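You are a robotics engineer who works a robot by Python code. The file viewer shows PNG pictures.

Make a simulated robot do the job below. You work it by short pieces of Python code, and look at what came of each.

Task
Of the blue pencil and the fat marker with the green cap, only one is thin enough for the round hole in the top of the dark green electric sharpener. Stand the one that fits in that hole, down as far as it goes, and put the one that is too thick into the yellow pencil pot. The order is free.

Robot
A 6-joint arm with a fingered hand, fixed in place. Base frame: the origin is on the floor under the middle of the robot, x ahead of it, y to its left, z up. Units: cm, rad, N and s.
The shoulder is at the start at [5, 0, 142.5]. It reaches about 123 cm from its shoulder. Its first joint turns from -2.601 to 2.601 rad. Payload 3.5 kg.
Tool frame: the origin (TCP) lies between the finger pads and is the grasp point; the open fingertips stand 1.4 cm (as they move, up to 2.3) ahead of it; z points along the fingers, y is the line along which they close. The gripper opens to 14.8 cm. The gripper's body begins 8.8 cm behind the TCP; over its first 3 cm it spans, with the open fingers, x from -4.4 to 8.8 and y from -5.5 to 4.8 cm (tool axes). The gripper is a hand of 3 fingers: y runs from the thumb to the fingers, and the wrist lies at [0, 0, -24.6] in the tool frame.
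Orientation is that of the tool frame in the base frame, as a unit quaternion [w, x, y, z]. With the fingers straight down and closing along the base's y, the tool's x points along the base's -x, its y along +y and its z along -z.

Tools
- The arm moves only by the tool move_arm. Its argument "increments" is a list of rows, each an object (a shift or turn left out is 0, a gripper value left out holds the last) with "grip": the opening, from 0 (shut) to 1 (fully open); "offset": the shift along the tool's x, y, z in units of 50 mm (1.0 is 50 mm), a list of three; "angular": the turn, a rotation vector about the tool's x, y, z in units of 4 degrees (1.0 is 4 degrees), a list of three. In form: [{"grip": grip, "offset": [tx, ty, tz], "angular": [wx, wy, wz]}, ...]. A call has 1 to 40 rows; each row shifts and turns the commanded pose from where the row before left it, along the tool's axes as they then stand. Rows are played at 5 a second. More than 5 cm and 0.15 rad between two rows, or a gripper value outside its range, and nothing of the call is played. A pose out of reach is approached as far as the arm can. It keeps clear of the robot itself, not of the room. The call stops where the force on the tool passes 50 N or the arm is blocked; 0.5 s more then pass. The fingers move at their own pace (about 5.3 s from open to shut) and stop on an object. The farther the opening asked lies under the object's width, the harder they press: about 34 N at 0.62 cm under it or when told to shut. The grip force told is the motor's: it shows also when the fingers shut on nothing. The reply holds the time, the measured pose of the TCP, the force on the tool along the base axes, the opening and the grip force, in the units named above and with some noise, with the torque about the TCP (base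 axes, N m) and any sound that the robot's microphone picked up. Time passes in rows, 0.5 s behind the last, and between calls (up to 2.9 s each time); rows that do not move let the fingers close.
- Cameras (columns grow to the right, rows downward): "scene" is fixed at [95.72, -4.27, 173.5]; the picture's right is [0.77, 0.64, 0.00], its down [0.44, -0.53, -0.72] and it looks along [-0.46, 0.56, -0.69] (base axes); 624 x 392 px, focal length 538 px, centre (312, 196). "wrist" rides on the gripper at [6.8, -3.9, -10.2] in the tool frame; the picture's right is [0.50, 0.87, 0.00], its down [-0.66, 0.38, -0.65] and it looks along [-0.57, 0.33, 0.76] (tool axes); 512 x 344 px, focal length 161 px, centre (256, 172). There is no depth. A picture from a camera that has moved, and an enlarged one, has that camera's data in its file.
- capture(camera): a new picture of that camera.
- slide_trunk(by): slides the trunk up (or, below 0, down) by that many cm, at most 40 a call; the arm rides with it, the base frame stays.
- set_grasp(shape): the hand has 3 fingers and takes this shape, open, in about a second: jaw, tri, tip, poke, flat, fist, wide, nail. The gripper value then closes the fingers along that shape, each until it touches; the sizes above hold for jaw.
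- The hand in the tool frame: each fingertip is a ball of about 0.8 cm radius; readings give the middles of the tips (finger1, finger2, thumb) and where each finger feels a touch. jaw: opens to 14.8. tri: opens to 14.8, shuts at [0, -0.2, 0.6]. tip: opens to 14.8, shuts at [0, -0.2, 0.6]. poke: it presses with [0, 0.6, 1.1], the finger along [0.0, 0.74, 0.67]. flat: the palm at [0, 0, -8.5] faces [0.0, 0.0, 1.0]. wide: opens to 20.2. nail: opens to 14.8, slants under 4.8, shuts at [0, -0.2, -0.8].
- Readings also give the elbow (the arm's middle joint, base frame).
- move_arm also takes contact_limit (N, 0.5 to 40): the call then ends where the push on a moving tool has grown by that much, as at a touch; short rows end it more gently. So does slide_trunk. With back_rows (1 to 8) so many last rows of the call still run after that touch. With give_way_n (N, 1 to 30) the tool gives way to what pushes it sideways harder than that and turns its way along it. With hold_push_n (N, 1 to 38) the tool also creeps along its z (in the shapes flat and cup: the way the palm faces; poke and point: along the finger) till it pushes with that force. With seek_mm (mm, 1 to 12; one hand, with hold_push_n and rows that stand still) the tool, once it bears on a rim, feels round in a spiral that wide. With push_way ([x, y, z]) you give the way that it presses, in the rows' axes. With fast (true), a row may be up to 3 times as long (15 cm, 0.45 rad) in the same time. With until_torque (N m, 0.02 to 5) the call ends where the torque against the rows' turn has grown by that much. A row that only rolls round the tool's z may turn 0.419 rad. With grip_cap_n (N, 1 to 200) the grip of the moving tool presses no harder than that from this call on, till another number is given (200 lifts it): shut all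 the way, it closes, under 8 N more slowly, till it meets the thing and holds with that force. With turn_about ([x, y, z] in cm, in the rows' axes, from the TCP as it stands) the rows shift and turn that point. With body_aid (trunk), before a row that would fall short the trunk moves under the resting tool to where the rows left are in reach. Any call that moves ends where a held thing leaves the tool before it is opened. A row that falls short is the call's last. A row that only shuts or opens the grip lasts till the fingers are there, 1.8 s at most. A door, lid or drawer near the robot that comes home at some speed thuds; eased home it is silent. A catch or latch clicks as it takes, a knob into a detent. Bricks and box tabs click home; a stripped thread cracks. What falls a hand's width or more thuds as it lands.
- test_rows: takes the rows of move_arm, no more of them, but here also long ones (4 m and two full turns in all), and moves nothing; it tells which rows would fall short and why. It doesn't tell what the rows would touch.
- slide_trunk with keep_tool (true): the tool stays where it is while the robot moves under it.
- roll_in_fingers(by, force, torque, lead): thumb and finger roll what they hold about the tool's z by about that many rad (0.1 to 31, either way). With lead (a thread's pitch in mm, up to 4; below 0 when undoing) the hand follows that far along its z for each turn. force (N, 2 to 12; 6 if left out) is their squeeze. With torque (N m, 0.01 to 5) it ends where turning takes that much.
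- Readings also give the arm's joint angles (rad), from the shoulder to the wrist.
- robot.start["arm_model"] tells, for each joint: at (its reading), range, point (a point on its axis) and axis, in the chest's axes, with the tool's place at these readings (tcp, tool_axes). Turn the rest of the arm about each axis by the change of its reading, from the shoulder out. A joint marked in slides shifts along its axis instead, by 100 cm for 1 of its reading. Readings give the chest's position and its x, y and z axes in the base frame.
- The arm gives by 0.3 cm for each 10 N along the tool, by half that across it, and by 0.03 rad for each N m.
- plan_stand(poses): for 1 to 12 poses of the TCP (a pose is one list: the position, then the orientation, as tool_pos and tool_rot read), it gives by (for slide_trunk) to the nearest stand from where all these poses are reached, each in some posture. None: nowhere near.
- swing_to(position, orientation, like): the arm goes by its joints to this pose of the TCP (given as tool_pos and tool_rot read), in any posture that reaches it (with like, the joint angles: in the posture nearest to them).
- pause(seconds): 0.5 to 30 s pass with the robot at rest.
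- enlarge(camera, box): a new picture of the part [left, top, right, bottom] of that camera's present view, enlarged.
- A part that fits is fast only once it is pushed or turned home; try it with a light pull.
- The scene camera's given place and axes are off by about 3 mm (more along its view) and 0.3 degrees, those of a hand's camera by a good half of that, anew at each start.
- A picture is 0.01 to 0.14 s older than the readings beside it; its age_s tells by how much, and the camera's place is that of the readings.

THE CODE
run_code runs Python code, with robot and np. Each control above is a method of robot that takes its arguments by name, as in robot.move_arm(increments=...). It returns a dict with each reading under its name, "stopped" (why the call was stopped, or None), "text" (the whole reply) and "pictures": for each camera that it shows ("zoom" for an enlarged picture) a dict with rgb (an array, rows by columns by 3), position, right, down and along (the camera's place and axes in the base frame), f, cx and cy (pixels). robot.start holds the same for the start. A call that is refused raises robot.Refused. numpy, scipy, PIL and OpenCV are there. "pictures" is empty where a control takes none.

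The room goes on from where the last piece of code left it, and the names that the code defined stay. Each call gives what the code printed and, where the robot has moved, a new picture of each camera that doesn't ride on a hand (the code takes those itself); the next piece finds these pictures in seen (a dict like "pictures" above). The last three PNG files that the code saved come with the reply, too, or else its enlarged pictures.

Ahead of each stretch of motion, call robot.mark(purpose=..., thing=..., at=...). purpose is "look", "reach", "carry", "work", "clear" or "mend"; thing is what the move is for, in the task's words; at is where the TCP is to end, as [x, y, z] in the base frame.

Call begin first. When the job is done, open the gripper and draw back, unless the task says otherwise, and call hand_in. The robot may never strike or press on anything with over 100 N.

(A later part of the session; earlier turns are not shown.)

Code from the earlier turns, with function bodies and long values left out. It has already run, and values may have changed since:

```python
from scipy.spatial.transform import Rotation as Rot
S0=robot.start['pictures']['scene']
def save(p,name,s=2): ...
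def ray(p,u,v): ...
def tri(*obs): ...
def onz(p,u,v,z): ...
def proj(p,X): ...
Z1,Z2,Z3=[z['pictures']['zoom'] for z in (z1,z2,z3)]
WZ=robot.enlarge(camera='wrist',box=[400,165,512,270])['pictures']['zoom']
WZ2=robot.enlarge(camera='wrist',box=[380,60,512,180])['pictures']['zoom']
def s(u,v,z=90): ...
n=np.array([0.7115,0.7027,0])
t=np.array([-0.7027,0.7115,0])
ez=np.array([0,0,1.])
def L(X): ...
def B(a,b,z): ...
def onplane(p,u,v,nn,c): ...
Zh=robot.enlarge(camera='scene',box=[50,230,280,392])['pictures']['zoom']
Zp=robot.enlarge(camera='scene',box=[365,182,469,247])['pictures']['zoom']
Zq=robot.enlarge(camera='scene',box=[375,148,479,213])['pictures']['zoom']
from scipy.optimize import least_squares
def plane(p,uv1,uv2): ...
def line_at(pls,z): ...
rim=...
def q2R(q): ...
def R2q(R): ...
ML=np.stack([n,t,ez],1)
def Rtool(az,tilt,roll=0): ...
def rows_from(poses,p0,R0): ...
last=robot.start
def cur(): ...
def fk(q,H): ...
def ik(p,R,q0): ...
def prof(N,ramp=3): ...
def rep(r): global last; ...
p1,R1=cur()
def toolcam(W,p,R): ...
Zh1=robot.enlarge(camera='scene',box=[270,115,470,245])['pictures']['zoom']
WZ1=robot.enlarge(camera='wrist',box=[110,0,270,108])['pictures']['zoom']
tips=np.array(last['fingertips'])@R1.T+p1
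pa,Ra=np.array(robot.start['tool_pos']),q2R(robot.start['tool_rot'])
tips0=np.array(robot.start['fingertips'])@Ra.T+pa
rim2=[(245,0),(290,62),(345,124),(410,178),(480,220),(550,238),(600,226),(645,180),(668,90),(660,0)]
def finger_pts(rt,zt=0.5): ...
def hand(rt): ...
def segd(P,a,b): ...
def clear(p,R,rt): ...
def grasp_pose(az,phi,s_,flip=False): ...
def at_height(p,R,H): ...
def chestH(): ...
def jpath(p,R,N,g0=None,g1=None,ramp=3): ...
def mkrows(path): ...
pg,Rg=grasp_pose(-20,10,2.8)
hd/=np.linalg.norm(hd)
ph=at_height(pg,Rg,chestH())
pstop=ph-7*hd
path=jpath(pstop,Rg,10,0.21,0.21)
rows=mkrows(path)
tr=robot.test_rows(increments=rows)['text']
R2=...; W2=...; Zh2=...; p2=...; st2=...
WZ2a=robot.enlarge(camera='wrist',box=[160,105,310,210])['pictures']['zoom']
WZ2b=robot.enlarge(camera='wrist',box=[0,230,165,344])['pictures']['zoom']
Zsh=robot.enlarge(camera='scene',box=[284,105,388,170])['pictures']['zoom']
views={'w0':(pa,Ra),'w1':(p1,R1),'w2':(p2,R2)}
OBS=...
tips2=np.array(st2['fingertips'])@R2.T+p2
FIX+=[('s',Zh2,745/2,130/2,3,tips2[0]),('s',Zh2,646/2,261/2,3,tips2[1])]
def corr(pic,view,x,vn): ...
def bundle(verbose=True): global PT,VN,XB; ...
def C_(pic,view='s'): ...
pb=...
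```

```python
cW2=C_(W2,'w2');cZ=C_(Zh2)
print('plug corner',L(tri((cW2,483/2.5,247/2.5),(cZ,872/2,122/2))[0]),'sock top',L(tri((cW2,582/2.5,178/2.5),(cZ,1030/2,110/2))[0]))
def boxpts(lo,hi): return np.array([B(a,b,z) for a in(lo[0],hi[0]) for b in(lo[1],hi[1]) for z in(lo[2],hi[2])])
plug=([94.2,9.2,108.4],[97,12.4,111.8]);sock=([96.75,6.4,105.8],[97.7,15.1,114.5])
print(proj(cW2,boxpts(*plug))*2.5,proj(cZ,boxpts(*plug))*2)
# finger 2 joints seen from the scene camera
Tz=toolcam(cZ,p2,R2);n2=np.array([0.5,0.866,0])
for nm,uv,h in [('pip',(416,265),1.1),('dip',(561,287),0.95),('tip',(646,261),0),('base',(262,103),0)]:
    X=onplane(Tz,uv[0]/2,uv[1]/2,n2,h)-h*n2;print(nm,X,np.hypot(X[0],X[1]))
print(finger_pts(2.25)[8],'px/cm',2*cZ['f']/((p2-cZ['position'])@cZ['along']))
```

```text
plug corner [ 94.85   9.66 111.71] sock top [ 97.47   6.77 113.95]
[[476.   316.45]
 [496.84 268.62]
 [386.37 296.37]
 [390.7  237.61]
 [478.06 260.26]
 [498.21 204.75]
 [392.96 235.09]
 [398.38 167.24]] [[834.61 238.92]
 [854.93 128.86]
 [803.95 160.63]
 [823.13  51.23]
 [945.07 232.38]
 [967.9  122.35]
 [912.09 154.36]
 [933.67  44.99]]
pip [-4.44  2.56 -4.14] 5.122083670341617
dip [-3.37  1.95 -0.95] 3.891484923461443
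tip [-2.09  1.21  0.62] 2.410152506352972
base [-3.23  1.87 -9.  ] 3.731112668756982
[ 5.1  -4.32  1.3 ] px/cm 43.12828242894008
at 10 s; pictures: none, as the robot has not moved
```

```python
def finger_pts(rt,zt=0.58):
    b=np.array([3.75,-9.0]);tp=np.array([rt,zt]);L1,L2=5.05,5.55
    d=np.linalg.norm(tp-b);d=min(d,L1+L2-1e-6);u=(tp-b)/np.linalg.norm(tp-b);a=(L1**2-L2**2+d*d)/(2*d);h=np.sqrt(L1**2-a*a)
    pip=b+a*u+h*np.array([u[1],-u[0]])
    dip=pip+(tp-pip)*0.6+np.array([0.3,0.18])
    pts=[(*(b+(pip-b)*s_),0.98) for s_ in np.linspace(0,1,10)]+[(*pip,1.1)]+[(*(pip+(dip-pip)*s_),0.92) for s_ in np.linspace(0,1,7)]+[(*(dip+(tp-dip)*s_),0.8) for s_ in np.linspace(0,1,5)]
    return np.array(pts)
from functools import lru_cache
hand_=lru_cache(None)(hand)
G={'blue':(B(92.4,2.7,91.4),B(96.74,2.75,108.8)),'red':(B(91.07,1.84,91.4),B(89.02,-1.72,108.55)),'purple':(B(91.1,3.6,91.4),B(89.09,7.02,108.55)),'pot':B(91.62,2.78,100),'wall':97.65}
def boxd(P,lo,hi):
    Q=P@ML;return np.linalg.norm(np.maximum(np.maximum(np.array(lo)-Q,Q-np.array(hi)),0),axis=1)
def clear(p,R,rt):
    Hh=hand_(rt);P=Hh[:,:3]@R.T+p;rr=Hh[:,3]
    o={k_:float((segd(P,*G[k_])-rr-0.38).min()) for k_ in('red','purple')}
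    o['wall']=float((G['wall']-P@n-rr).min())
    d=P-G['pot'];o['pot']=float((np.hypot(np.hypot(d[:,0],d[:,1])-3.7,np.maximum(d[:,2],0))-rr-0.1).min())
    o['plug']=float((boxd(P,*plug)-rr).min());o['sock']=float((boxd(P,*sock)-rr).min())
    return o
def grasp_pose(az,phi,s_,y0=-0.45,z0=0.5):
    a,b=G['blue'];u=(b-a)/np.linalg.norm(b-a)
    h=np.cos(np.radians(az))*n+np.sin(np.radians(az))*t
    z=h-u*(h@u);z/=np.linalg.norm(z);y=np.cross(z,u)
    ph=np.radians(phi);z2=np.cos(ph)*z-np.sin(ph)*u;x2=np.cross(y,z2)
    R=np.stack([x2,y,z2],1)
    return b-u*s_-R@np.array([0,y0,z0]),R
for s_ in (2.8,3.4):
  for phi in (0,5,10,15):
    for az in (-26,-23,-20,-17,-14):
        p,R=grasp_pose(az,phi,s_)
        cs=[clear(p+dz*ez,R,2.1) for dz in np.arange(0,8.1,0.4)]+[clear(p+dz*ez,R,1.55) for dz in np.arange(0,8,0.4)]
        print(s_,phi,az,{k_:round(min(c[k_] for c in cs),2) for k_ in cs[0]},'at grasp purple',round(cs[0]['purple'],2))
```

```text
2.8 0 -26 {'red': 1.21, 'purple': 0.14, 'wall': -0.0, 'pot': 2.38, 'plug': -0.8, 'sock': -0.18} at grasp purple 0.14
2.8 0 -23 {'red': 0.93, 'purple': 0.27, 'wall': 0.07, 'pot': 2.34, 'plug': -0.5, 'sock': -0.0} at grasp purple 0.27
2.8 0 -20 {'red': 0.64, 'purple': 0.29, 'wall': 0.15, 'pot': 2.29, 'plug': -0.17, 'sock': 0.18} at grasp purple 0.29
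2.8 0 -17 {'red': 0.36, 'purple': 0.24, 'wall': 0.23, 'pot': 2.22, 'plug': 0.17, 'sock': 0.37} at grasp purple 0.34
2.8 0 -14 {'red': 0.1, 'purple': -0.15, 'wall': 0.31, 'pot': 2.15, 'plug': 0.51, 'sock': 0.53} at grasp purple 0.06
2.8 5 -26 {'red': 1.48, 'purple': 0.1, 'wall': -0.0, 'pot': 2.75, 'plug': -0.82, 'sock': -0.22} at grasp purple 0.1
2.8 5 -23 {'red': 1.18, 'purple': 0.2, 'wall': 0.08, 'pot': 2.72, 'plug': -0.58, 'sock': -0.04} at grasp purple 0.2
2.8 5 -20 {'red': 0.87, 'purple': 0.29, 'wall': 0.15, 'pot': 2.68, 'plug': -0.26, 'sock': 0.14} at grasp purple 0.29
2.8 5 -17 {'red': 0.57, 'purple': 0.28, 'wall': 0.23, 'pot': 2.63, 'plug': 0.08, 'sock': 0.33} at grasp purple 0.33
2.8 5 -14 {'red': 0.27, 'purple': -0.15, 'wall': 0.31, 'pot': 2.58, 'plug': 0.42, 'sock': 0.51} at grasp purple -0.06
2.8 10 -26 {'red': 1.74, 'purple': 0.15, 'wall': 0.0, 'pot': 3.18, 'plug': -0.8, 'sock': -0.27} at grasp purple 0.15
2.8 10 -23 {'red': 1.42, 'purple': 0.28, 'wall': 0.08, 'pot': 3.16, 'plug': -0.64, 'sock': -0.09} at grasp purple 0.28
2.8 10 -20 {'red': 1.1, 'purple': 0.28, 'wall': 0.16, 'pot': 3.13, 'plug': -0.35, 'sock': 0.09} at grasp purple 0.28
2.8 10 -17 {'red': 0.77, 'purple': 0.35, 'wall': 0.24, 'pot': 3.09, 'plug': -0.03, 'sock': 0.28} at grasp purple 0.35
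2.8 10 -14 {'red': 0.46, 'purple': 0.05, 'wall': 0.32, 'pot': 3.04, 'plug': 0.3, 'sock': 0.46} at grasp purple 0.13
2.8 15 -26 {'red': 1.93, 'purple': 0.33, 'wall': 0.0, 'pot': 3.64, 'plug': -0.76, 'sock': -0.32} at grasp purple 0.33
2.8 15 -23 {'red': 1.64, 'purple': 0.29, 'wall': 0.08, 'pot': 3.63, 'plug': -0.65, 'sock': -0.14} at grasp purple 0.29
2.8 15 -20 {'red': 1.31, 'purple': 0.36, 'wall': 0.16, 'pot': 3.61, 'plug': -0.43, 'sock': 0.04} at grasp purple 0.36
2.8 15 -17 {'red': 0.97, 'purple': 0.46, 'wall': 0.24, 'pot': 3.58, 'plug': -0.14, 'sock': 0.22} at grasp purple 0.46
2.8 15 -14 {'red': 0.64, 'purple': 0.52, 'wall': 0.21, 'pot': 3.54, 'plug': 0.18, 'sock': 0.4} at grasp purple 0.59
3.4 0 -26 {'red': 1.11, 'purple': 0.25, 'wall': 0.14, 'pot': 1.81, 'plug': -0.71, 'sock': -0.04} at grasp purple 0.25
3.4 0 -23 {'red': 0.82, 'purple': 0.22, 'wall': 0.22, 'pot': 1.76, 'plug': -0.38, 'sock': 0.14} at grasp purple 0.22
3.4 0 -20 {'red': 0.53, 'purple': 0.24, 'wall': 0.3, 'pot': 1.71, 'plug': -0.05, 'sock': 0.33} at grasp purple 0.24
3.4 0 -17 {'red': 0.24, 'purple': 0.24, 'wall': 0.38, 'pot': 1.65, 'plug': 0.29, 'sock': 0.51} at grasp purple 0.35
3.4 0 -14 {'red': -0.04, 'purple': -0.14, 'wall': 0.46, 'pot': 1.57, 'plug': 0.64, 'sock': 0.66} at grasp purple 0.2
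3.4 5 -26 {'red': 1.38, 'purple': 0.04, 'wall': 0.14, 'pot': 2.16, 'plug': -0.77, 'sock': -0.08} at grasp purple 0.04
3.4 5 -23 {'red': 1.08, 'purple': 0.18, 'wall': 0.22, 'pot': 2.13, 'plug': -0.47, 'sock': 0.1} at grasp purple 0.18
3.4 5 -20 {'red': 0.77, 'purple': 0.2, 'wall': 0.3, 'pot': 2.09, 'plug': -0.14, 'sock': 0.29} at grasp purple 0.2
3.4 5 -17 {'red': 0.46, 'purple': 0.24, 'wall': 0.38, 'pot': 2.05, 'plug': 0.2, 'sock': 0.47} at grasp purple 0.24
3.4 5 -14 {'red': 0.16, 'purple': -0.15, 'wall': 0.46, 'pot': 1.99, 'plug': 0.54, 'sock': 0.63} at grasp purple 0.02
3.4 10 -26 {'red': 1.58, 'purple': 0.02, 'wall': 0.15, 'pot': 2.58, 'plug': -0.8, 'sock': -0.12} at grasp purple 0.02
3.4 10 -23 {'red': 1.33, 'purple': 0.12, 'wall': 0.22, 'pot': 2.56, 'plug': -0.56, 'sock': 0.06} at grasp purple 0.12
3.4 10 -20 {'red': 1.0, 'purple': 0.19, 'wall': 0.3, 'pot': 2.53, 'plug': -0.25, 'sock': 0.24} at grasp purple 0.19
3.4 10 -17 {'red': 0.68, 'purple': 0.23, 'wall': 0.38, 'pot': 2.49, 'plug': 0.08, 'sock': 0.42} at grasp purple 0.23
3.4 10 -14 {'red': 0.36, 'purple': -0.16, 'wall': 0.46, 'pot': 2.45, 'plug': 0.42, 'sock': 0.6} at grasp purple -0.06
3.4 15 -26 {'red': 1.76, 'purple': 0.11, 'wall': 0.15, 'pot': 3.04, 'plug': -0.76, 'sock': -0.18} at grasp purple 0.11
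3.4 15 -23 {'red': 1.5, 'purple': 0.23, 'wall': 0.23, 'pot': 3.03, 'plug': -0.62, 'sock': -0.0} at grasp purple 0.23
3.4 15 -20 {'red': 1.22, 'purple': 0.19, 'wall': 0.3, 'pot': 3.01, 'plug': -0.35, 'sock': 0.18} at grasp purple 0.19
3.4 15 -17 {'red': 0.89, 'purple': 0.31, 'wall': 0.38, 'pot': 2.98, 'plug': -0.03, 'sock': 0.36} at grasp purple 0.31
3.4 15 -14 {'red': 0.55, 'purple': 0.11, 'wall': 0.36, 'pot': 2.94, 'plug': 0.29, 'sock': 0.54} at grasp purple 0.19
at 10 s; pictures: none, as the robot has not moved
```

```python
pg,Rg=grasp_pose(-14.5,15,2.85)
print(L(pg),L(Rg[:,2]),pg[2]-24.57*Rg[2,2])
def mincl(cs): return {k_:round(min(c[k_] for c in cs),2) for k_ in cs[0]}
for da in (-0.6,-1,-1.5,-2,-2.5):
    for db in (0,0.3,0.6):
        d=B(da,db,0)
        cs=[clear(pg+d+dz*ez,Rg,2.1) for dz in np.arange(0,7,0.4)]+[clear(pg+d*u,Rg,2.1) for u in np.linspace(0,1,6)]
        print(da,db,mincl(cs))
```

```text
[ 95.52   2.43 106.3 ] [ 0.84 -0.25 -0.48] 118.00463999708887
-0.6 0 {'red': 0.69, 'purple': 0.4, 'wall': 0.24, 'pot': 3.42, 'plug': 0.22, 'sock': 0.38}
-0.6 0.3 {'red': 0.69, 'purple': 0.6, 'wall': 0.24, 'pot': 3.43, 'plug': 0.22, 'sock': 0.38}
-0.6 0.6 {'red': 0.69, 'purple': 0.6, 'wall': 0.24, 'pot': 3.44, 'plug': 0.22, 'sock': 0.38}
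-1 0 {'red': 0.69, 'purple': 0.29, 'wall': 0.24, 'pot': 3.39, 'plug': 0.22, 'sock': 0.38}
-1 0.3 {'red': 0.69, 'purple': 0.53, 'wall': 0.24, 'pot': 3.4, 'plug': 0.22, 'sock': 0.38}
-1 0.6 {'red': 0.69, 'purple': 0.6, 'wall': 0.24, 'pot': 3.4, 'plug': 0.22, 'sock': 0.38}
-1.5 0 {'red': 0.69, 'purple': 0.15, 'wall': 0.24, 'pot': 3.39, 'plug': 0.22, 'sock': 0.38}
-1.5 0.3 {'red': 0.69, 'purple': 0.42, 'wall': 0.24, 'pot': 3.39, 'plug': 0.22, 'sock': 0.38}
-1.5 0.6 {'red': 0.69, 'purple': 0.58, 'wall': 0.24, 'pot': 3.39, 'plug': 0.22, 'sock': 0.38}
-2 0 {'red': 0.69, 'purple': 0.04, 'wall': 0.24, 'pot': 3.39, 'plug': 0.22, 'sock': 0.38}
-2 0.3 {'red': 0.69, 'purple': 0.33, 'wall': 0.24, 'pot': 3.39, 'plug': 0.22, 'sock': 0.38}
-2 0.6 {'red': 0.69, 'purple': 0.53, 'wall': 0.24, 'pot': 3.39, 'plug': 0.22, 'sock': 0.38}
-2.5 0 {'red': 0.69, 'purple': -0.02, 'wall': 0.24, 'pot': 3.39, 'plug': 0.22, 'sock': 0.38}
-2.5 0.3 {'red': 0.69, 'purple': 0.27, 'wall': 0.24, 'pot': 3.4, 'plug': 0.22, 'sock': 0.38}
-2.5 0.6 {'red': 0.69, 'purple': 0.47, 'wall': 0.24, 'pot': 3.4, 'plug': 0.22, 'sock': 0.38}
at 10 s; pictures: none, as the robot has not moved
```

```python
from scipy.spatial.transform import Slerp
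def lpath(p,R,N,g=None,ramp=2):
    pc,Rc=cur();H=chestH();sl=Slerp([0,1],Rot.from_matrix([Rc,R]));out=[]
    for u in prof(N,ramp):
        Ru=sl(min(u,1)).as_matrix();out.append((at_height(pc+(p-pc)*u,Ru,H),Ru,g))
    return out
ph=at_height(pg+B(-1.8,0.6,0),Rg,chestH())
robot.mark(purpose='reach',thing='blue pencil',at=pg.tolist())
rep(robot.move_arm(increments=mkrows(lpath(ph,Rg,6,0.18))))
p3,R3=cur();st3=last
W3=robot.capture(camera='wrist')['pictures']['wrist'];save(W3,'w2.png',2.5)
WZ3=robot.enlarge(camera='wrist',box=[160,115,320,235])['pictures']['zoom'];save(WZ3,'a.png',2.5)
print({k_:proj(C_(WZ3,(p3,R3)),PT[k_])*2.5 for k_ in('blue','red','purple')})
print(mincl([clear(p3-dz*ez,R3,2.1) for dz in np.linspace(0,p3[2]-pg[2],20)]))
```

```text
max step 1.14 0.022
stopped: None
clock: 11.6
tool_pos: [64.38, 67.87, 112.91]
tool_rot: [-0.103, 0.825, 0.236, 0.503]
wrist_force: [-0.6, 0.0, 0.5]
wrist_torque: [-0.01, 0.02, 0.01]
width: 2.79
finger_force: 0.0
shape: jaw
fingertips: [[1.92, 1.15, 0.61], [-1.86, 1.02, 0.64], [-0.03, -2.18, 0.58]]
joint angles: [-0.963, 0.0, 0.133, 0.133, -0.71, -0.672, 2.328]
elbow: [39.58, 49.28, 124.51]
joints allow a turn about the tool's z of: [0.698, -5.236]
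trunk travel left (down, up): [-76.0, 21.0]
chest position: [-0.03, 0.01, 124.42]
chest axes: [[1.0, 0.0, 0.0], [0.0, 1.0, -0.0002], [0.0, 0.0002, 1.0]]
L tcp [ 93.5    3.05 112.91] x [ 0.47 -0.07  0.88] z [ 0.84 -0.26 -0.47]
{'blue': array([636.39, 209.79]), 'red': array([896.84, 759.48]), 'purple': array([250.85, 745.52])}
{'red': 1.36, 'purple': 0.67, 'wall': 2.27, 'pot': 3.43, 'plug': 1.29, 'sock': 1.87}
at 12 s; pictures: scene, w2.png, a.png
```

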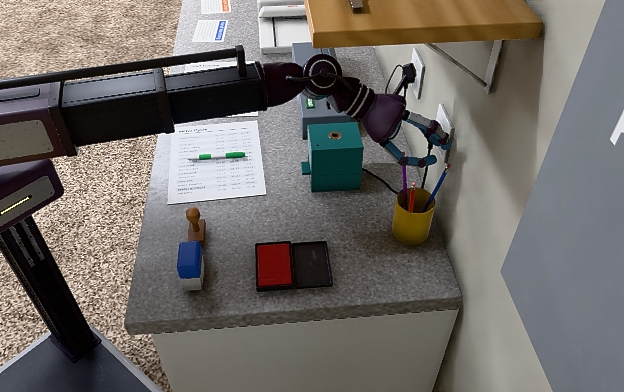

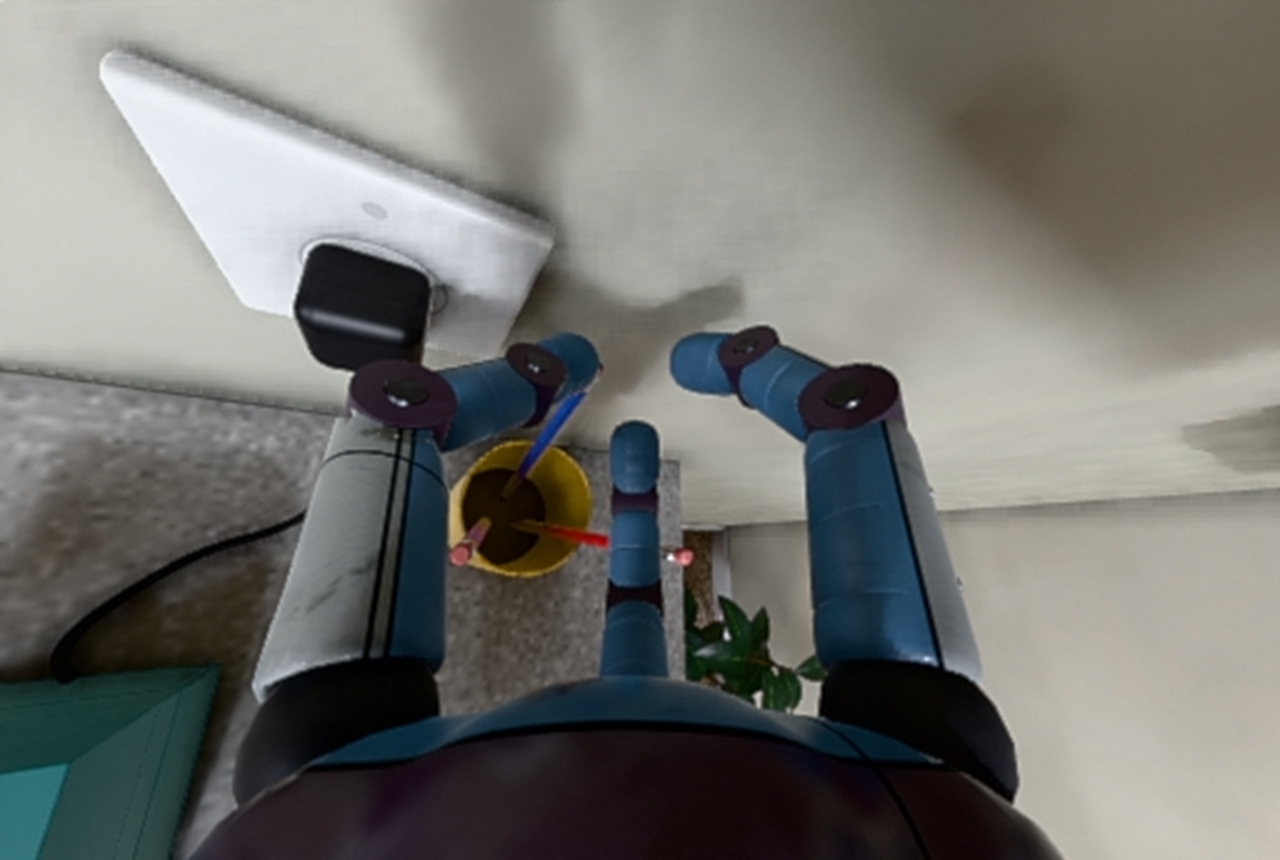

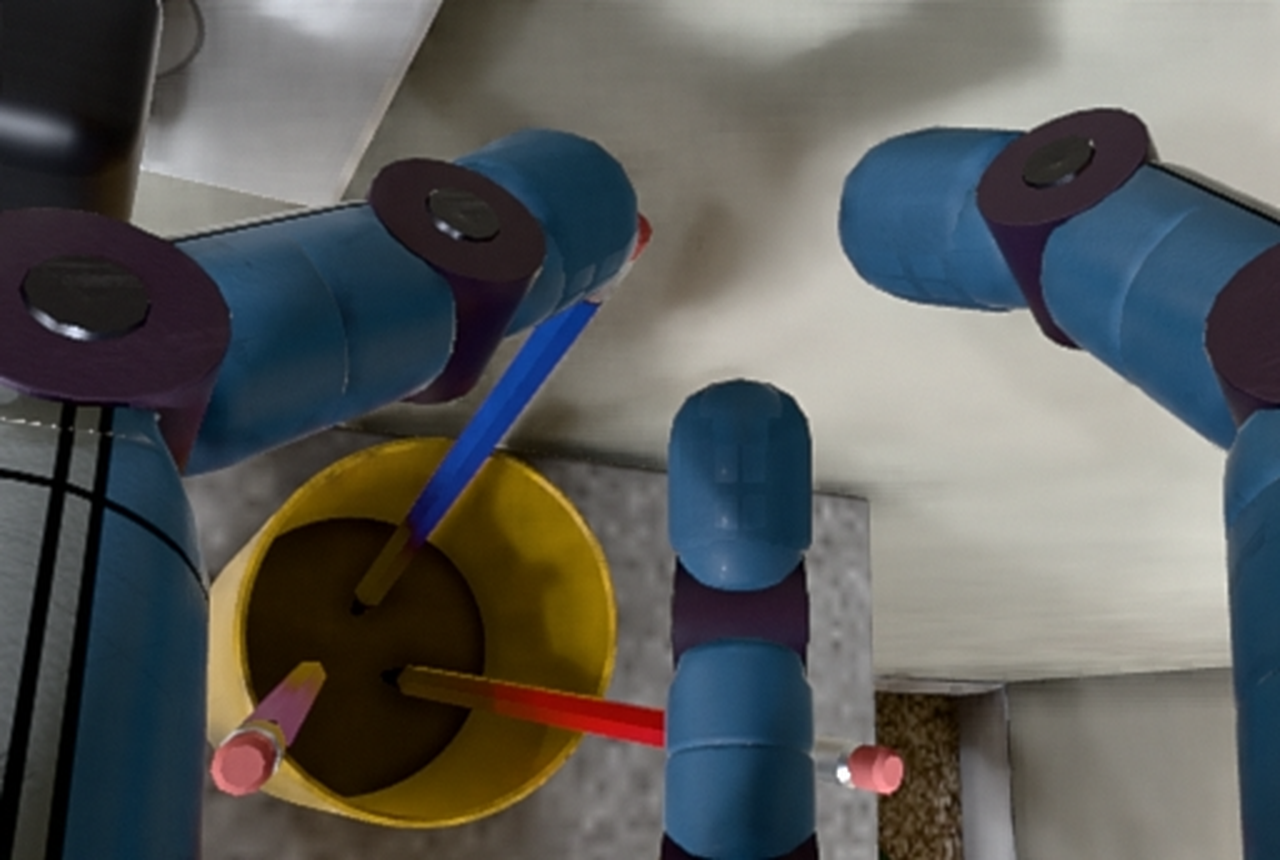

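```python
for i in range(5):
    c=robot.capture(camera='wrist');print(list(c.keys()) if i==0 else '',c['pictures']['wrist']['position'],c['pictures']['wrist']['along'].tolist(),c.get('tool_pos'),c.get('clock'))
print(L(fk(last['joint angles'],124.5)[0]))
```

```text
['stopped', 'text', 'taken', 'pictures'] [ 57.08  69.04 123.2 ] [0.5364, -0.1347, -0.8331] None None
 [ 57.08  69.04 123.2 ] [0.5364, -0.1347, -0.8331] None None
 [ 57.08  69.04 123.2 ] [0.5364, -0.1347, -0.8331] None None
 [ 57.08  69.04 123.2 ] [0.5364, -0.1347, -0.8331] None None
 [ 57.08  69.04 123.2 ] [0.5364, -0.1347, -0.8331] None None
[ 93.68   3.1  112.91]
at 12 s; pictures: none, as the robot has not moved
```

```python
views['w3']=(p3,R3)
OBS+=[('purple','w3',WZ3,241/2.5,765/2.5,1),('red','w3',WZ3,888/2.5,771/2.5,1),('corner','w3',WZ3,868/2.5,499/2.5,1.5),('sock','w3',WZ3,340/2.5,203/2.5,3),('sht','w3',W3,67/2.5,764/2.5,0.7),
 ('redtip','w3',WZ3,383/2.5,678/2.5,1.5),('redtip','w2',WZ2a,432/2.5,686/2.5,1.5)]
rep(robot.slide_trunk(by=-6.5,contact_limit=5))
p4,R4=cur();st4=last
W4=robot.capture(camera='wrist')['pictures']['wrist'];save(W4,'w2.png',2.5)
WZ4=robot.enlarge(camera='wrist',box=[160,100,320,235])['pictures']['zoom'];save(WZ4,'a.png',2.5)
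Zh4=robot.enlarge(camera='scene',box=[350,130,480,212])['pictures']['zoom'];save(Zh4,'zh.png',2)
print({k_:proj(C_(WZ4,(p4,R4)),PT[k_])*2.5 for k_ in('blue','red','purple')})
```

```text
stopped: None
clock: 16.1
tool_pos: [64.46, 67.96, 106.26]
tool_rot: [-0.102, 0.826, 0.237, 0.501]
wrist_force: [-0.4, -0.2, 0.3]
wrist_torque: [-0.01, 0.0, 0.04]
width: 2.79
finger_force: 0.0
shape: jaw
fingertips: [[1.92, 1.15, 0.61], [-1.86, 1.02, 0.64], [-0.03, -2.18, 0.58]]
joint angles: [-0.962, 0.0, 0.133, 0.133, -0.705, -0.675, 2.323]
elbow: [39.79, 49.73, 118.19]
trunk travel left (down, up): [-69.5, 27.5]
chest position: [-0.02, -0.01, 118.04]
chest axes: [[1.0, 0.0, 0.0], [0.0, 1.0, -0.0001], [0.0, 0.0001, 1.0]]
L tcp [ 93.62   3.06 106.26] x [ 0.48 -0.07  0.88] z [ 0.84 -0.26 -0.48]
{'blue': array([867.29,  81.13]), 'red': array([1203.76,  784.93]), 'purple': array([418.49, 773.42])}
at 16 s; pictures: scene, w2.png, a.png, zh.png
```

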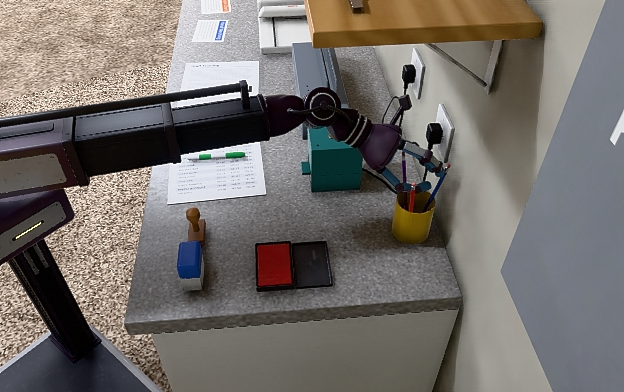

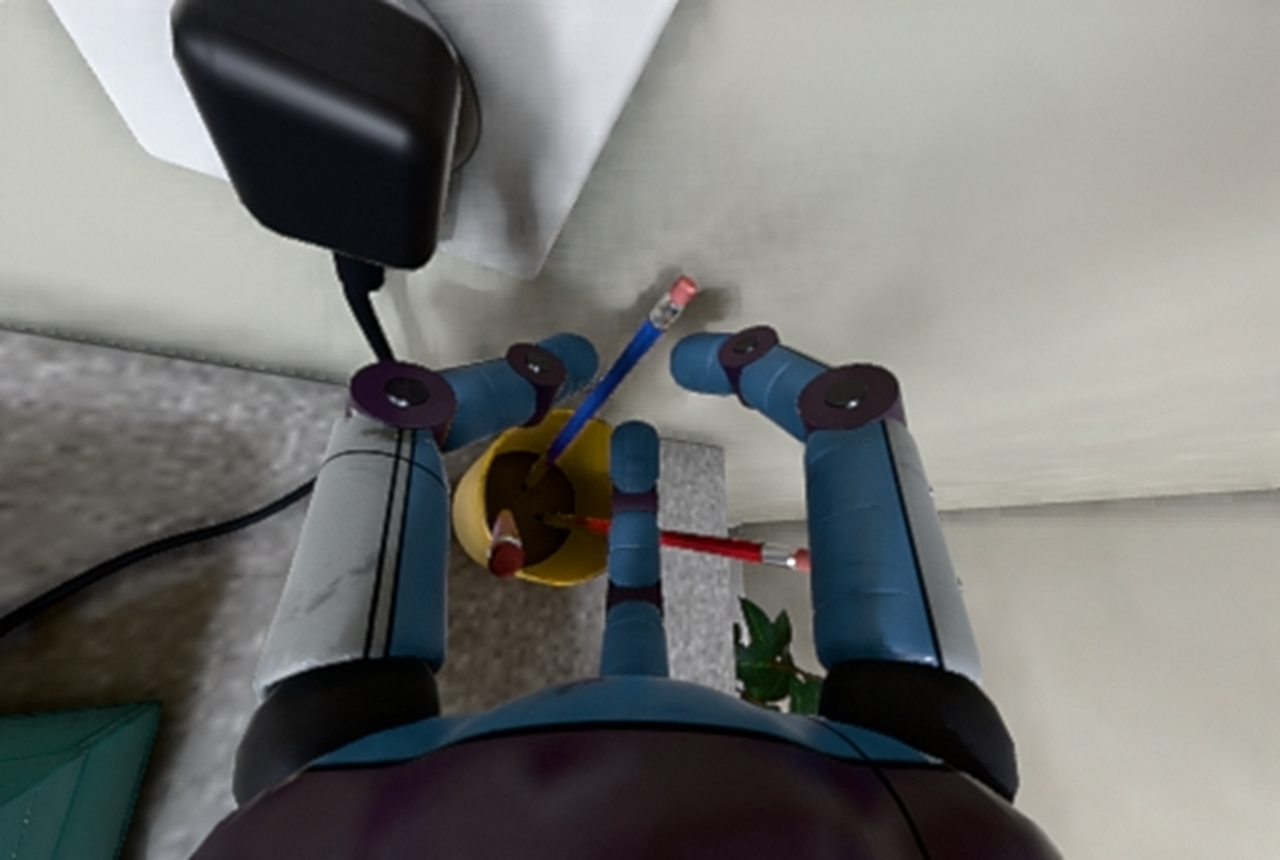

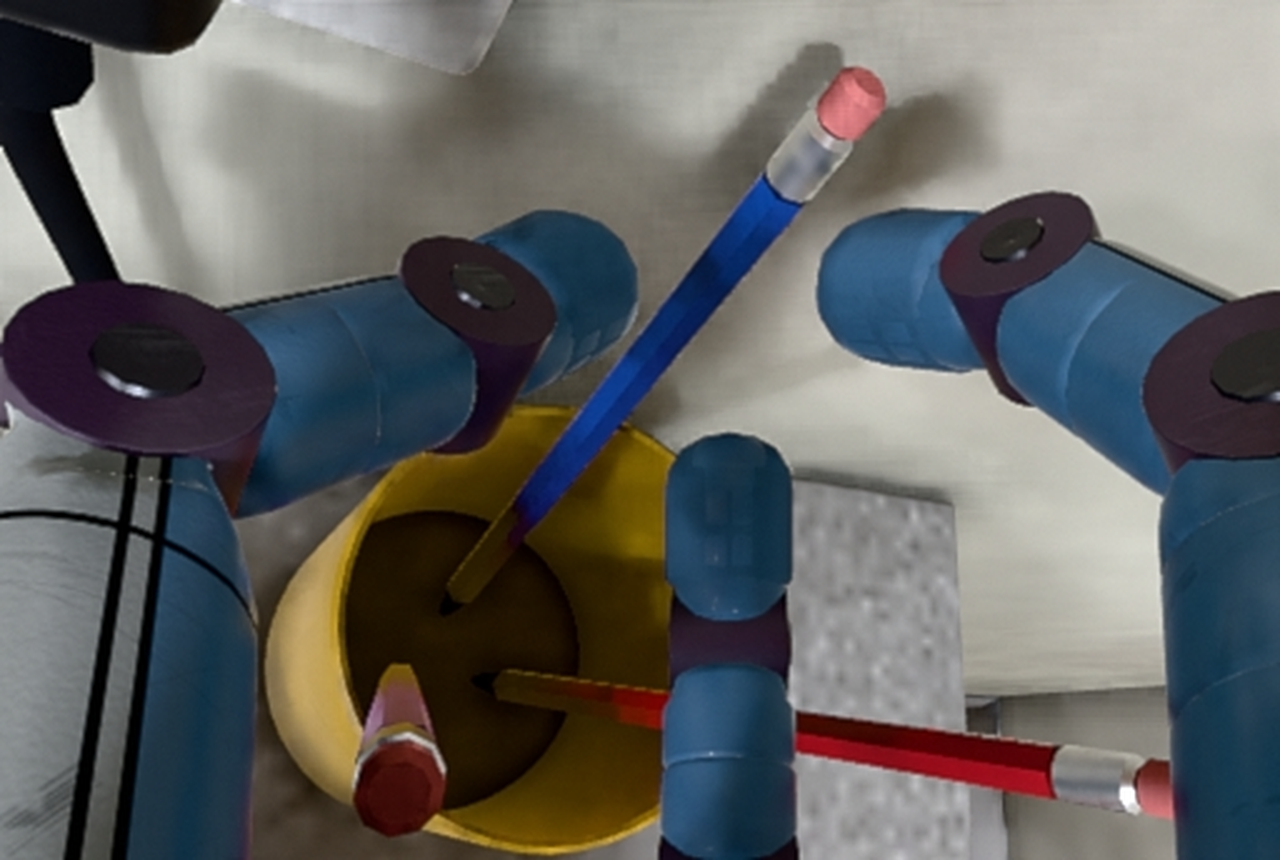

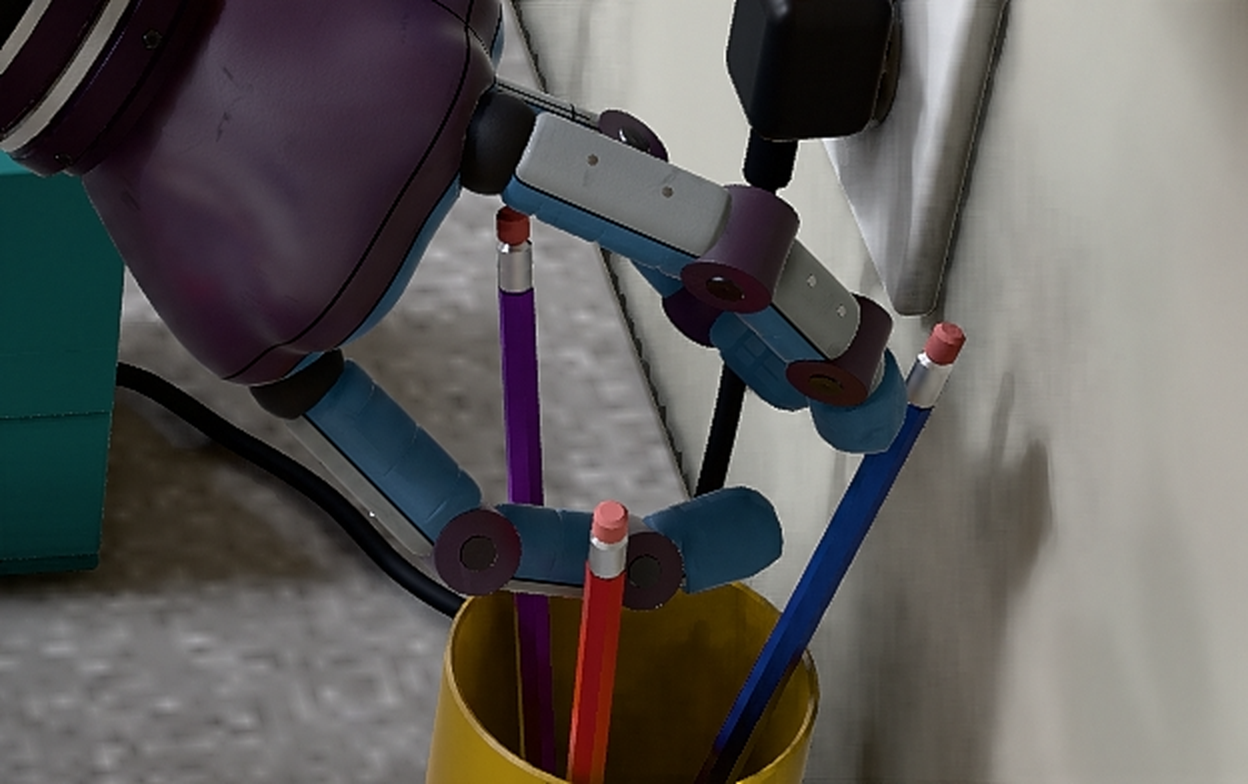

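```python
views['w4']=(p4,R4)
OBS+=[('blue','w4',WZ4,862/2.5,84/2.5,1),('purple','w4',WZ4,397/2.5,798/2.5,1.5),('corner','w4',WZ4,953/2.5,506/2.5,1.5),('sock','w4',WZ4,470/2.5,74/2.5,4),('redtip','w4',WZ4,472/2.5,682/2.5,1.5),
('bluetip','w4',WZ4,442/2.5,613/2.5,1.5),('bluetip','w3',WZ3,355/2.5,613/2.5,1.5)]
tips4=np.array(st4['fingertips'])@R4.T+p4
FIX+=[('s',Zh4,858/2,407/2,3,tips4[0]),('s',Zh4,738/2,532/2,3,tips4[1])]
bundle()
i=12+6*VN.index('w4');print('w4 corr',L(XB[i:i+3]))
bt=onz(C_(WZ4,'w4'),442/2.5,613/2.5,91.4);print(L(bt),np.linalg.norm(bt-PT['blue']))
G['blue']=(bt,PT['blue'])
p4c=p4+XB[i:i+3]
a_,b_=[(X-p4c)@R4 for X in G['blue']];u_=(b_-a_)/np.linalg.norm(b_-a_);print('dir',u_,'at x=0',a_-u_*a_[0]/u_[0])
pg,Rg=grasp_pose(-14.5,15,2.85);print(L(pg),L(pg-p4c))
for z in (91,): print('wall',L(onz(C_(W4,'w4'),0,328/2.5,z)),L(onz(C_(W4,'w4'),345/2.5,384/2.5,z)),L(onz(C_(WZ4,'w4'),800/2.5,481/2.5,z)))
```

```text
cams [ 0.   -0.43  0.17] [-0.13  0.12 -0.04] [0.02 0.15 0.04] [-0.12 -0.03 -0.13]
res [ 0.  -1.2  0.5 -0.6  0.5 -0.2  0.1  1.   0.3 -0.8 -0.2 -0.9 -0.4  0.2
  0.4  0.7  0.   0.7 -0.6  0.1 -0.6 -0.1  0.4  0.2 -1.  -0.7 -0.6 -0.2
  0.4 -0.1  0.8  0.5  0.9  0.4 -0.4 -0.1  1.2 -0.5 -0.5 -0.4 -0.1 -0.1
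  0.7 -0.5 -0.1 -0.2  0.3  0.1  0.1 -0.1  0.3  0.2  0.3  0.1 -0.3  0.
  0.4  0.2 -0.4  0.7 -0.4 -0.1  0.3  0.1 -0.1 -0.2 -0.1 -0.3  0.   0.
  0.2  0.2 -0.1 -0.3 -0.6 -0.1 -2.6  1.5  0.1 -1.   0.  -0.1  0.6  0.2
 -0.1  0.5 -0.2 -0.9 -0.1 -0.1 -0.3 -0.5  0.2  0.2 -0.3  0.4  0.4 -0.5
  0.2  0.1  0.5 -0.5  0.1  0.3  0.1  0.3 -0.1 -0.3 -0.4 -0.6 -1.   0.8
  0.1  0.1 -0.5  0.2  0.2  0.3  0.5 -1.3 -0.1  1.1  0.2  0.2]
blue [ 96.71   2.73 108.8 ] [0.06 0.1  0.1 ]
bluetip [92.68  2.6  91.08] [0.65 0.23 2.69]
corner [ 97.69 -14.16  91.03] [0.13 0.11 0.19]
purple [ 89.01   7.07 108.84] [0.07 0.1  0.1 ]
red [ 88.98  -1.79 108.82] [0.06 0.09 0.1 ]
redtip [91.04  1.78 91.31] [0.22 0.15 0.8 ]
shb [83.15 15.9  91.27] [0.3  0.53 0.54]
sht [ 83.16  16.06 103.24] [0.1  0.12 0.15]
sock [ 97.45   6.39 105.81] [0.11 0.13 0.18]
w4 corr [ 0.04 -0.08 -0.03]
[92.67  2.69 91.4 ] 17.866988003839264
dir [ 0.96  0.01 -0.28] at x=0 [ 0.   -0.4   2.47]
[ 95.53   2.42 106.29] [ 1.88 -0.56  0.06]
wall [97.61 24.39 91.  ] [97.73 12.74 91.  ] [97.67 -7.98 91.  ]
at 16 s; pictures: none, as the robot has not moved
```

```python
pc,Rc=cur()
rep(robot.move_arm(increments=mkrows(lpath(pc+B(1.88,-0.56,0),Rc,4,None)),contact_limit=4))
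p5,R5=cur()
WZ5=robot.enlarge(camera='wrist',box=[160,100,320,235])['pictures']['zoom']
X=tri((C_(WZ5,(p5,R5)),0,0),(C_(Zq),889/2,201/2))
robot.mark(purpose='reach',thing='blue pencil',at=p5.tolist())
if last['stopped'] is None:
    rep(robot.move_arm(increments=[{'grip':0.0},{},{}],grip_cap_n=15))
p5,R5=cur();st5=last
WZ5b=robot.enlarge(camera='wrist',box=[160,100,320,235])['pictures']['zoom'];save(WZ5,'b.png',2.5);save(WZ5b,'a.png',2.5)
Zh5=robot.enlarge(camera='scene',box=[350,130,480,212])['pictures']['zoom'];save(Zh5,'zh.png',2)
```

```text
max step 0.65 0.0
stopped: None
clock: 17.5
tool_pos: [66.14, 68.84, 106.3]
tool_rot: [-0.105, 0.824, 0.237, 0.504]
wrist_force: [0.3, 1.1, 0.0]
wrist_torque: [-0.02, 0.03, 0.04]
width: 2.79
finger_force: 0.0
shape: jaw
fingertips: [[1.92, 1.15, 0.61], [-1.86, 1.02, 0.64], [-0.03, -2.18, 0.58]]
joint angles: [-0.951, 0.0, 0.141, 0.141, -0.702, -0.665, 2.314]
elbow: [41.11, 50.64, 117.72]
joints allow a turn about the tool's z of: [0.698, -5.236]
trunk travel left (down, up): [-69.5, 27.5]
chest position: [-0.08, -0.07, 117.92]
chest axes: [[1.0, 0.0, 0.0], [0.0, 1.0, -0.0002], [0.0, 0.0002, 1.0]]
L tcp [ 95.43   2.5  106.3 ] x [ 0.47 -0.06  0.88] z [ 0.84 -0.26 -0.47]
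stopped: None
clock: 19.2
tool_pos: [66.13, 68.84, 106.31]
tool_rot: [-0.105, 0.824, 0.237, 0.504]
wrist_force: [0.0, 0.2, -0.2]
mean force: [-0.01, 0.07, -0.01]
wrist_torque: [0.01, -0.01, -0.02]
width: 1.08
finger_force: 15.1
shape: jaw
fingertips: [[0.6, 0.5, 0.35], [-0.54, 0.47, 0.43], [-0.01, -1.34, 0.56]]
touch: [[0.37, 0.17, 0.38], [-0.37, 0.23, 0.38], [-0.08, -0.76, 0.38]]
joint angles: [-0.951, 0.0, 0.141, 0.141, -0.702, -0.665, 2.316]
elbow: [41.11, 50.64, 117.72]
joints allow a turn about the tool's z of: [0.698, -5.236]
trunk travel left (down, up): [-69.5, 27.5]
chest position: [-0.08, -0.07, 117.92]
chest axes: [[1.0, 0.0, 0.0], [0.0, 1.0, -0.0002], [0.0, 0.0002, 1.0]]
L tcp [ 95.43   2.51 106.31] x [ 0.47 -0.06  0.88] z [ 0.84 -0.26 -0.47]
at 19 s; pictures: scene, b.png, a.png, zh.png
```

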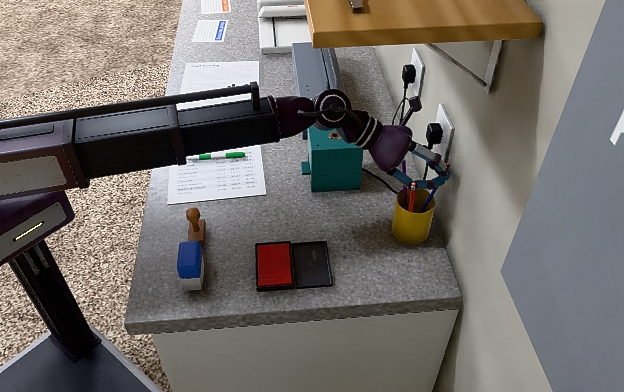

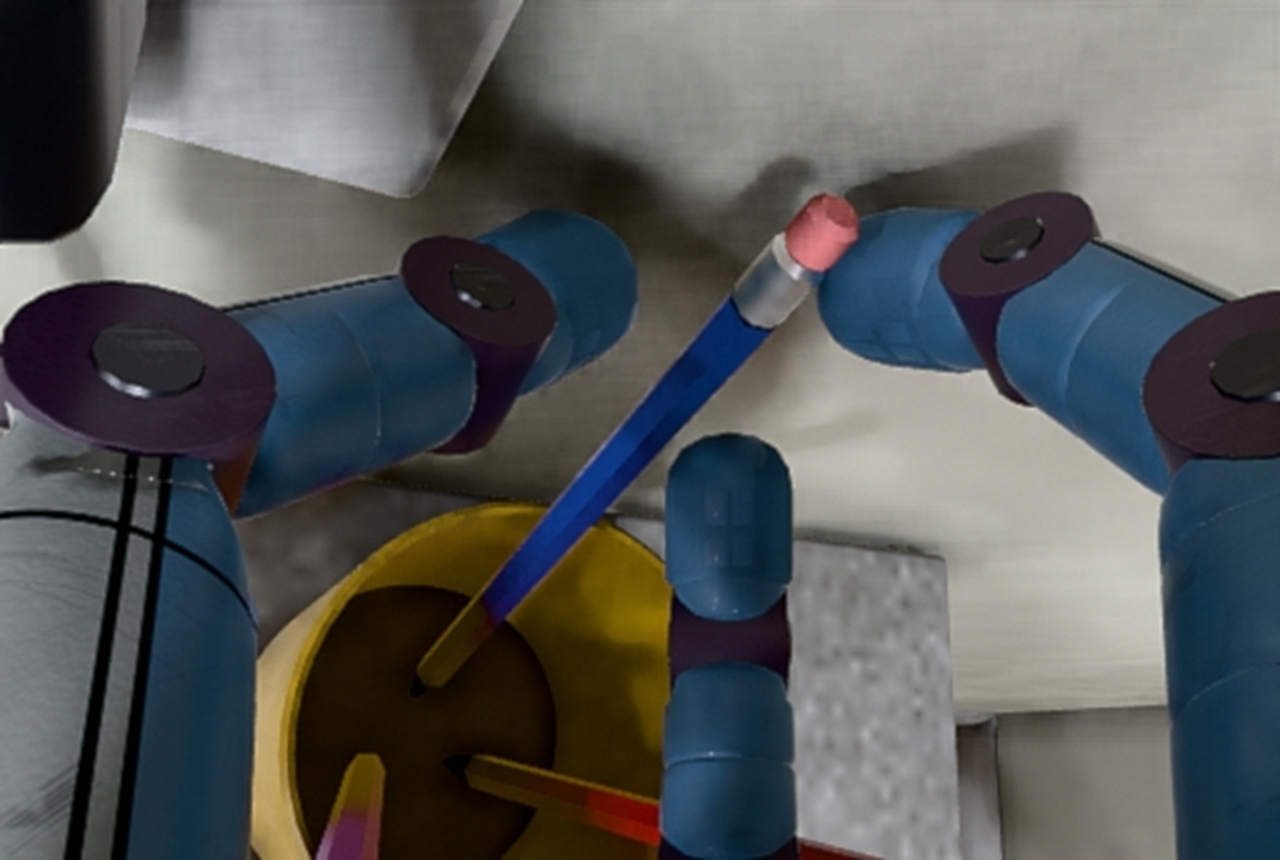

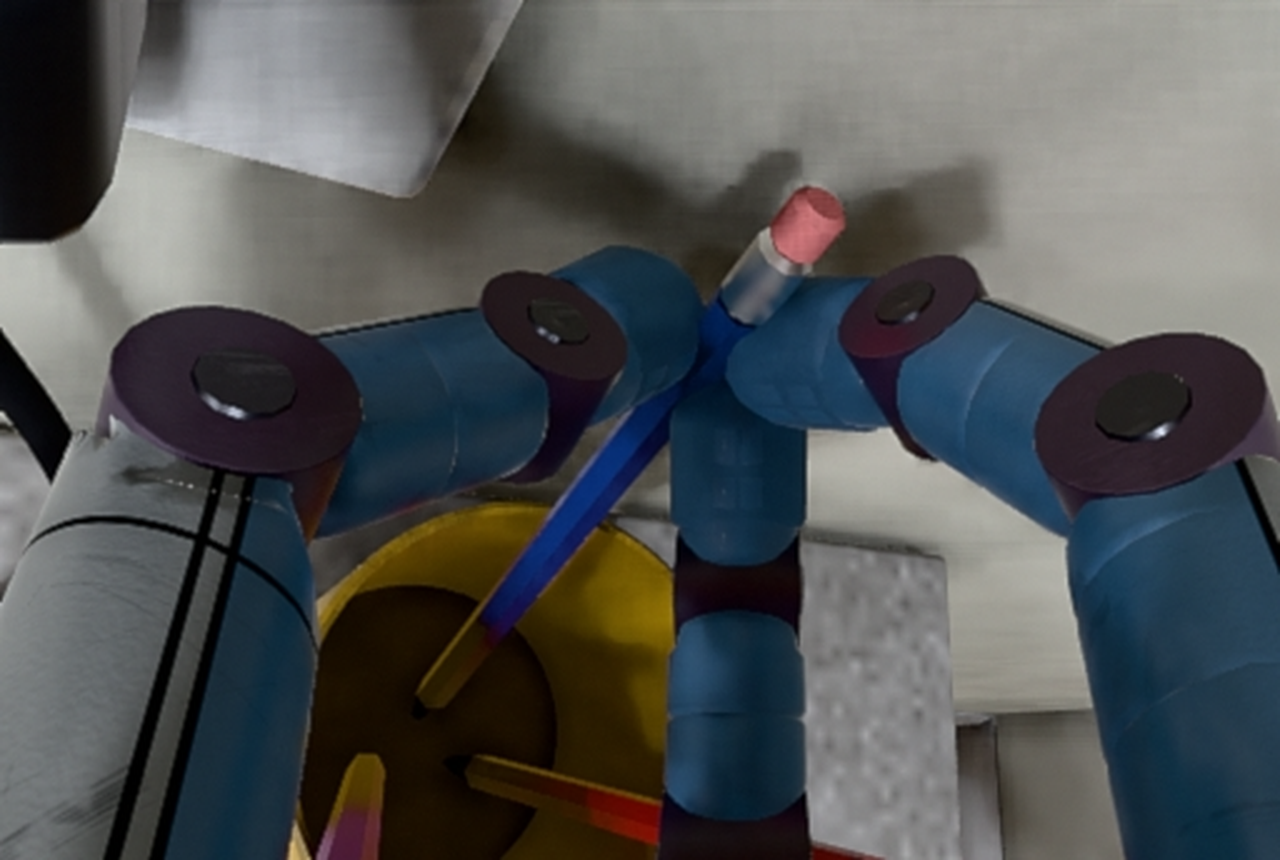

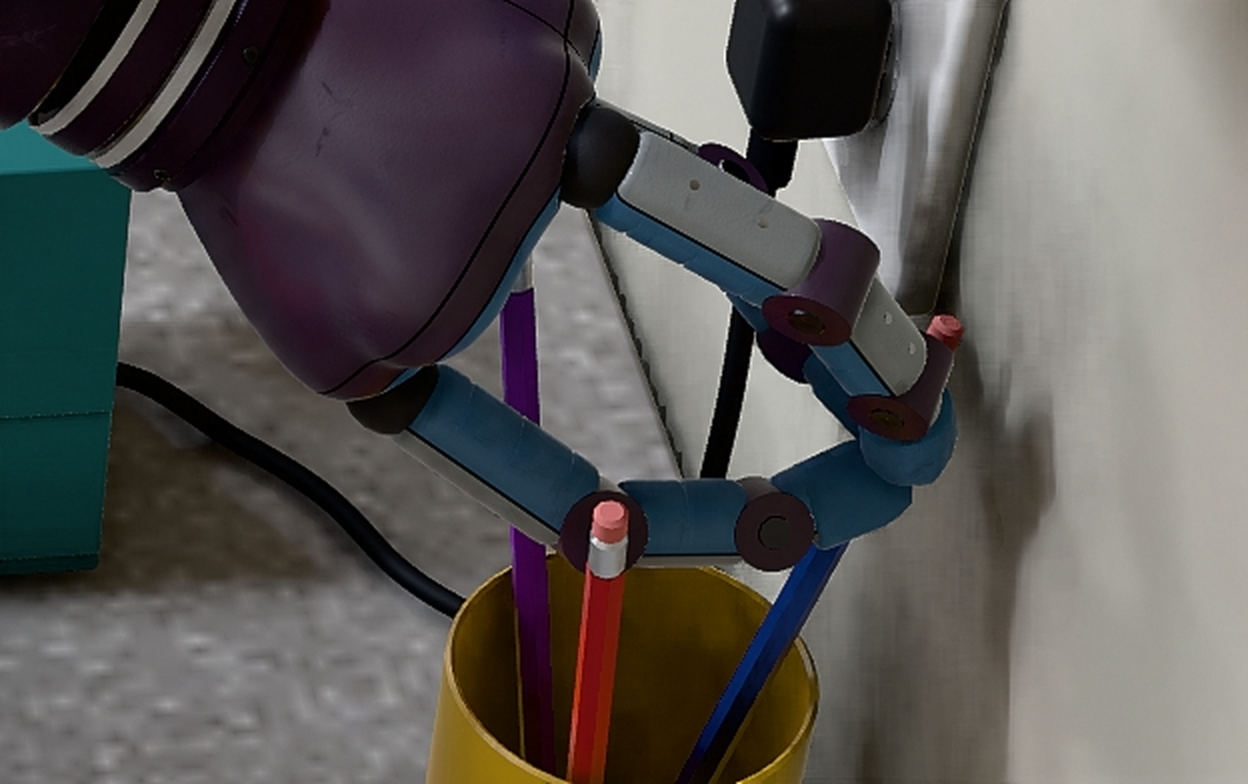

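```python
def upright(R,u_tool):
    v=R@u_tool;v/=np.linalg.norm(v);ax=np.cross(v,ez);return Rot.from_rotvec(ax/np.linalg.norm(ax)*np.arccos(v[2])).as_matrix()@R
u_t=np.array([0.968,0.0,-0.25])
Ru=upright(R5,u_t)
path=lpath(B(93.3,2.75,0),Ru,8,None)
for p,R,g in path: print(L(p),L(p+R@(np.array([0,-0.4,0.5])-15*u_t)),{k_:round(v,1) for k_,v in clear(p,R,1.2).items()})
rows=mkrows(path);tr=robot.test_rows(increments=rows)['text'];print(tr)
hole=onz(C_(Zsh),613/2,363/2,103.5);print('hole',L(hole))
if 'every row' in tr:
    robot.mark(purpose='carry',thing='blue pencil',at=(hole+11*ez).tolist())
    rep(robot.move_arm(increments=rows))
    if last['stopped'] is None: rep(robot.slide_trunk(by=8.5))
    p6,R6=cur();st6=last
    W6=robot.capture(camera='wrist')['pictures']['wrist']
    WZ6=robot.enlarge(camera='wrist',box=[160,100,320,235])['pictures']['zoom'];save(WZ6,'a.png',2.5)
    Zh6=robot.enlarge(camera='scene',box=[340,90,500,215])['pictures']['zoom'];save(Zh6,'zh.png',2)
```

```text
[ 95.27   2.53 106.68] [92.4   2.76 91.82] {'red': 1.2, 'purple': 0.6, 'wall': 0.8, 'pot': 4.3, 'plug': 0.8, 'sock': 1.0}
[ 94.97   2.56 107.42] [92.62  2.8  92.47] {'red': 1.3, 'purple': 0.8, 'wall': 1.1, 'pot': 4.7, 'plug': 1.0, 'sock': 1.3}
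[ 94.67   2.6  108.18] [92.85  2.84 93.15] {'red': 1.5, 'purple': 1.1, 'wall': 1.4, 'pot': 5.3, 'plug': 1.3, 'sock': 1.5}
[ 94.36   2.63 108.94] [93.07  2.88 93.87] {'red': 1.7, 'purple': 1.5, 'wall': 1.7, 'pot': 5.8, 'plug': 1.5, 'sock': 1.8}
[ 94.06   2.66 109.72] [93.3   2.91 94.61] {'red': 1.8, 'purple': 1.9, 'wall': 1.9, 'pot': 6.4, 'plug': 1.8, 'sock': 2.1}
[ 93.76   2.7  110.51] [93.53  2.95 95.38] {'red': 2.0, 'purple': 2.4, 'wall': 2.2, 'pot': 6.9, 'plug': 2.1, 'sock': 2.4}
[ 93.45   2.73 111.31] [93.76  2.99 96.18] {'red': 2.2, 'purple': 2.8, 'wall': 2.5, 'pot': 7.6, 'plug': 2.3, 'sock': 2.6}
[ 93.3    2.75 111.71] [93.87  3.01 96.59] {'red': 2.3, 'purple': 3.1, 'wall': 2.7, 'pot': 7.9, 'plug': 2.4, 'sock': 2.8}
max step 0.85 0.035
every row is in reach
fingertips at the last pose, as now bent (base frame): [[65.2, 67.4, 112.2], [65.0, 67.2, 111.0], [64.3, 68.9, 111.6]]
hole [ 77.74  20.43 103.5 ]
stopped: None
clock: 21.7
tool_pos: [64.55, 67.42, 111.71]
tool_rot: [-0.157, 0.764, 0.2, 0.592]
wrist_force: [-0.4, 0.7, 0.3]
wrist_torque: [0.05, -0.02, 0.02]
width: 0.93
finger_force: 14.9
shape: jaw
fingertips: [[0.6, 0.5, 0.35], [-0.54, 0.47, 0.43], [-0.07, -1.23, 0.51]]
touch: [[0.29, 0.2, 0.31], [-0.28, 0.24, 0.34], [0.02, -0.6, 0.51]]
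joint angles: [-0.963, 0.0, 0.12, 0.12, -1.037, -0.513, 2.669]
elbow: [37.99, 47.33, 117.79]
joints allow a turn about the tool's z of: [0.349, -5.585]
trunk travel left (down, up): [-69.5, 27.5]
chest position: [-0.09, -0.07, 117.92]
chest axes: [[1.0, 0.0, 0.0], [0.0, 1.0, -0.0001], [0.0, 0.0001, 1.0]]
L tcp [ 93.3    2.61 111.71] x [ 0.24 -0.07  0.97] z [ 0.94 -0.25 -0.25]
stopped: None
clock: 23.3
tool_pos: [64.58, 67.57, 120.23]
tool_rot: [-0.156, 0.765, 0.2, 0.593]
wrist_force: [-0.2, -0.1, -0.4]
wrist_torque: [0.04, -0.01, 0.03]
width: 0.94
finger_force: 15.0
shape: jaw
fingertips: [[0.6, 0.5, 0.35], [-0.54, 0.47, 0.43], [-0.07, -1.23, 0.51]]
touch: [[0.32, 0.2, 0.36], [-0.24, 0.21, 0.33], [-0.01, -0.74, 0.53]]
joint angles: [-0.963, 0.0, 0.12, 0.12, -1.033, -0.513, 2.665]
elbow: [38.17, 47.97, 126.62]
trunk travel left (down, up): [-78.0, 19.0]
chest position: [0.08, 0.01, 126.36]
chest axes: [[1.0, 0.0, 0.0], [0.0, 1.0, -0.0002], [0.0, 0.0002, 1.0]]
L tcp [ 93.43   2.7  120.23] x [ 0.24 -0.07  0.97] z [ 0.93 -0.25 -0.25]
at 23 s; pictures: scene, a.png, zh.png
```

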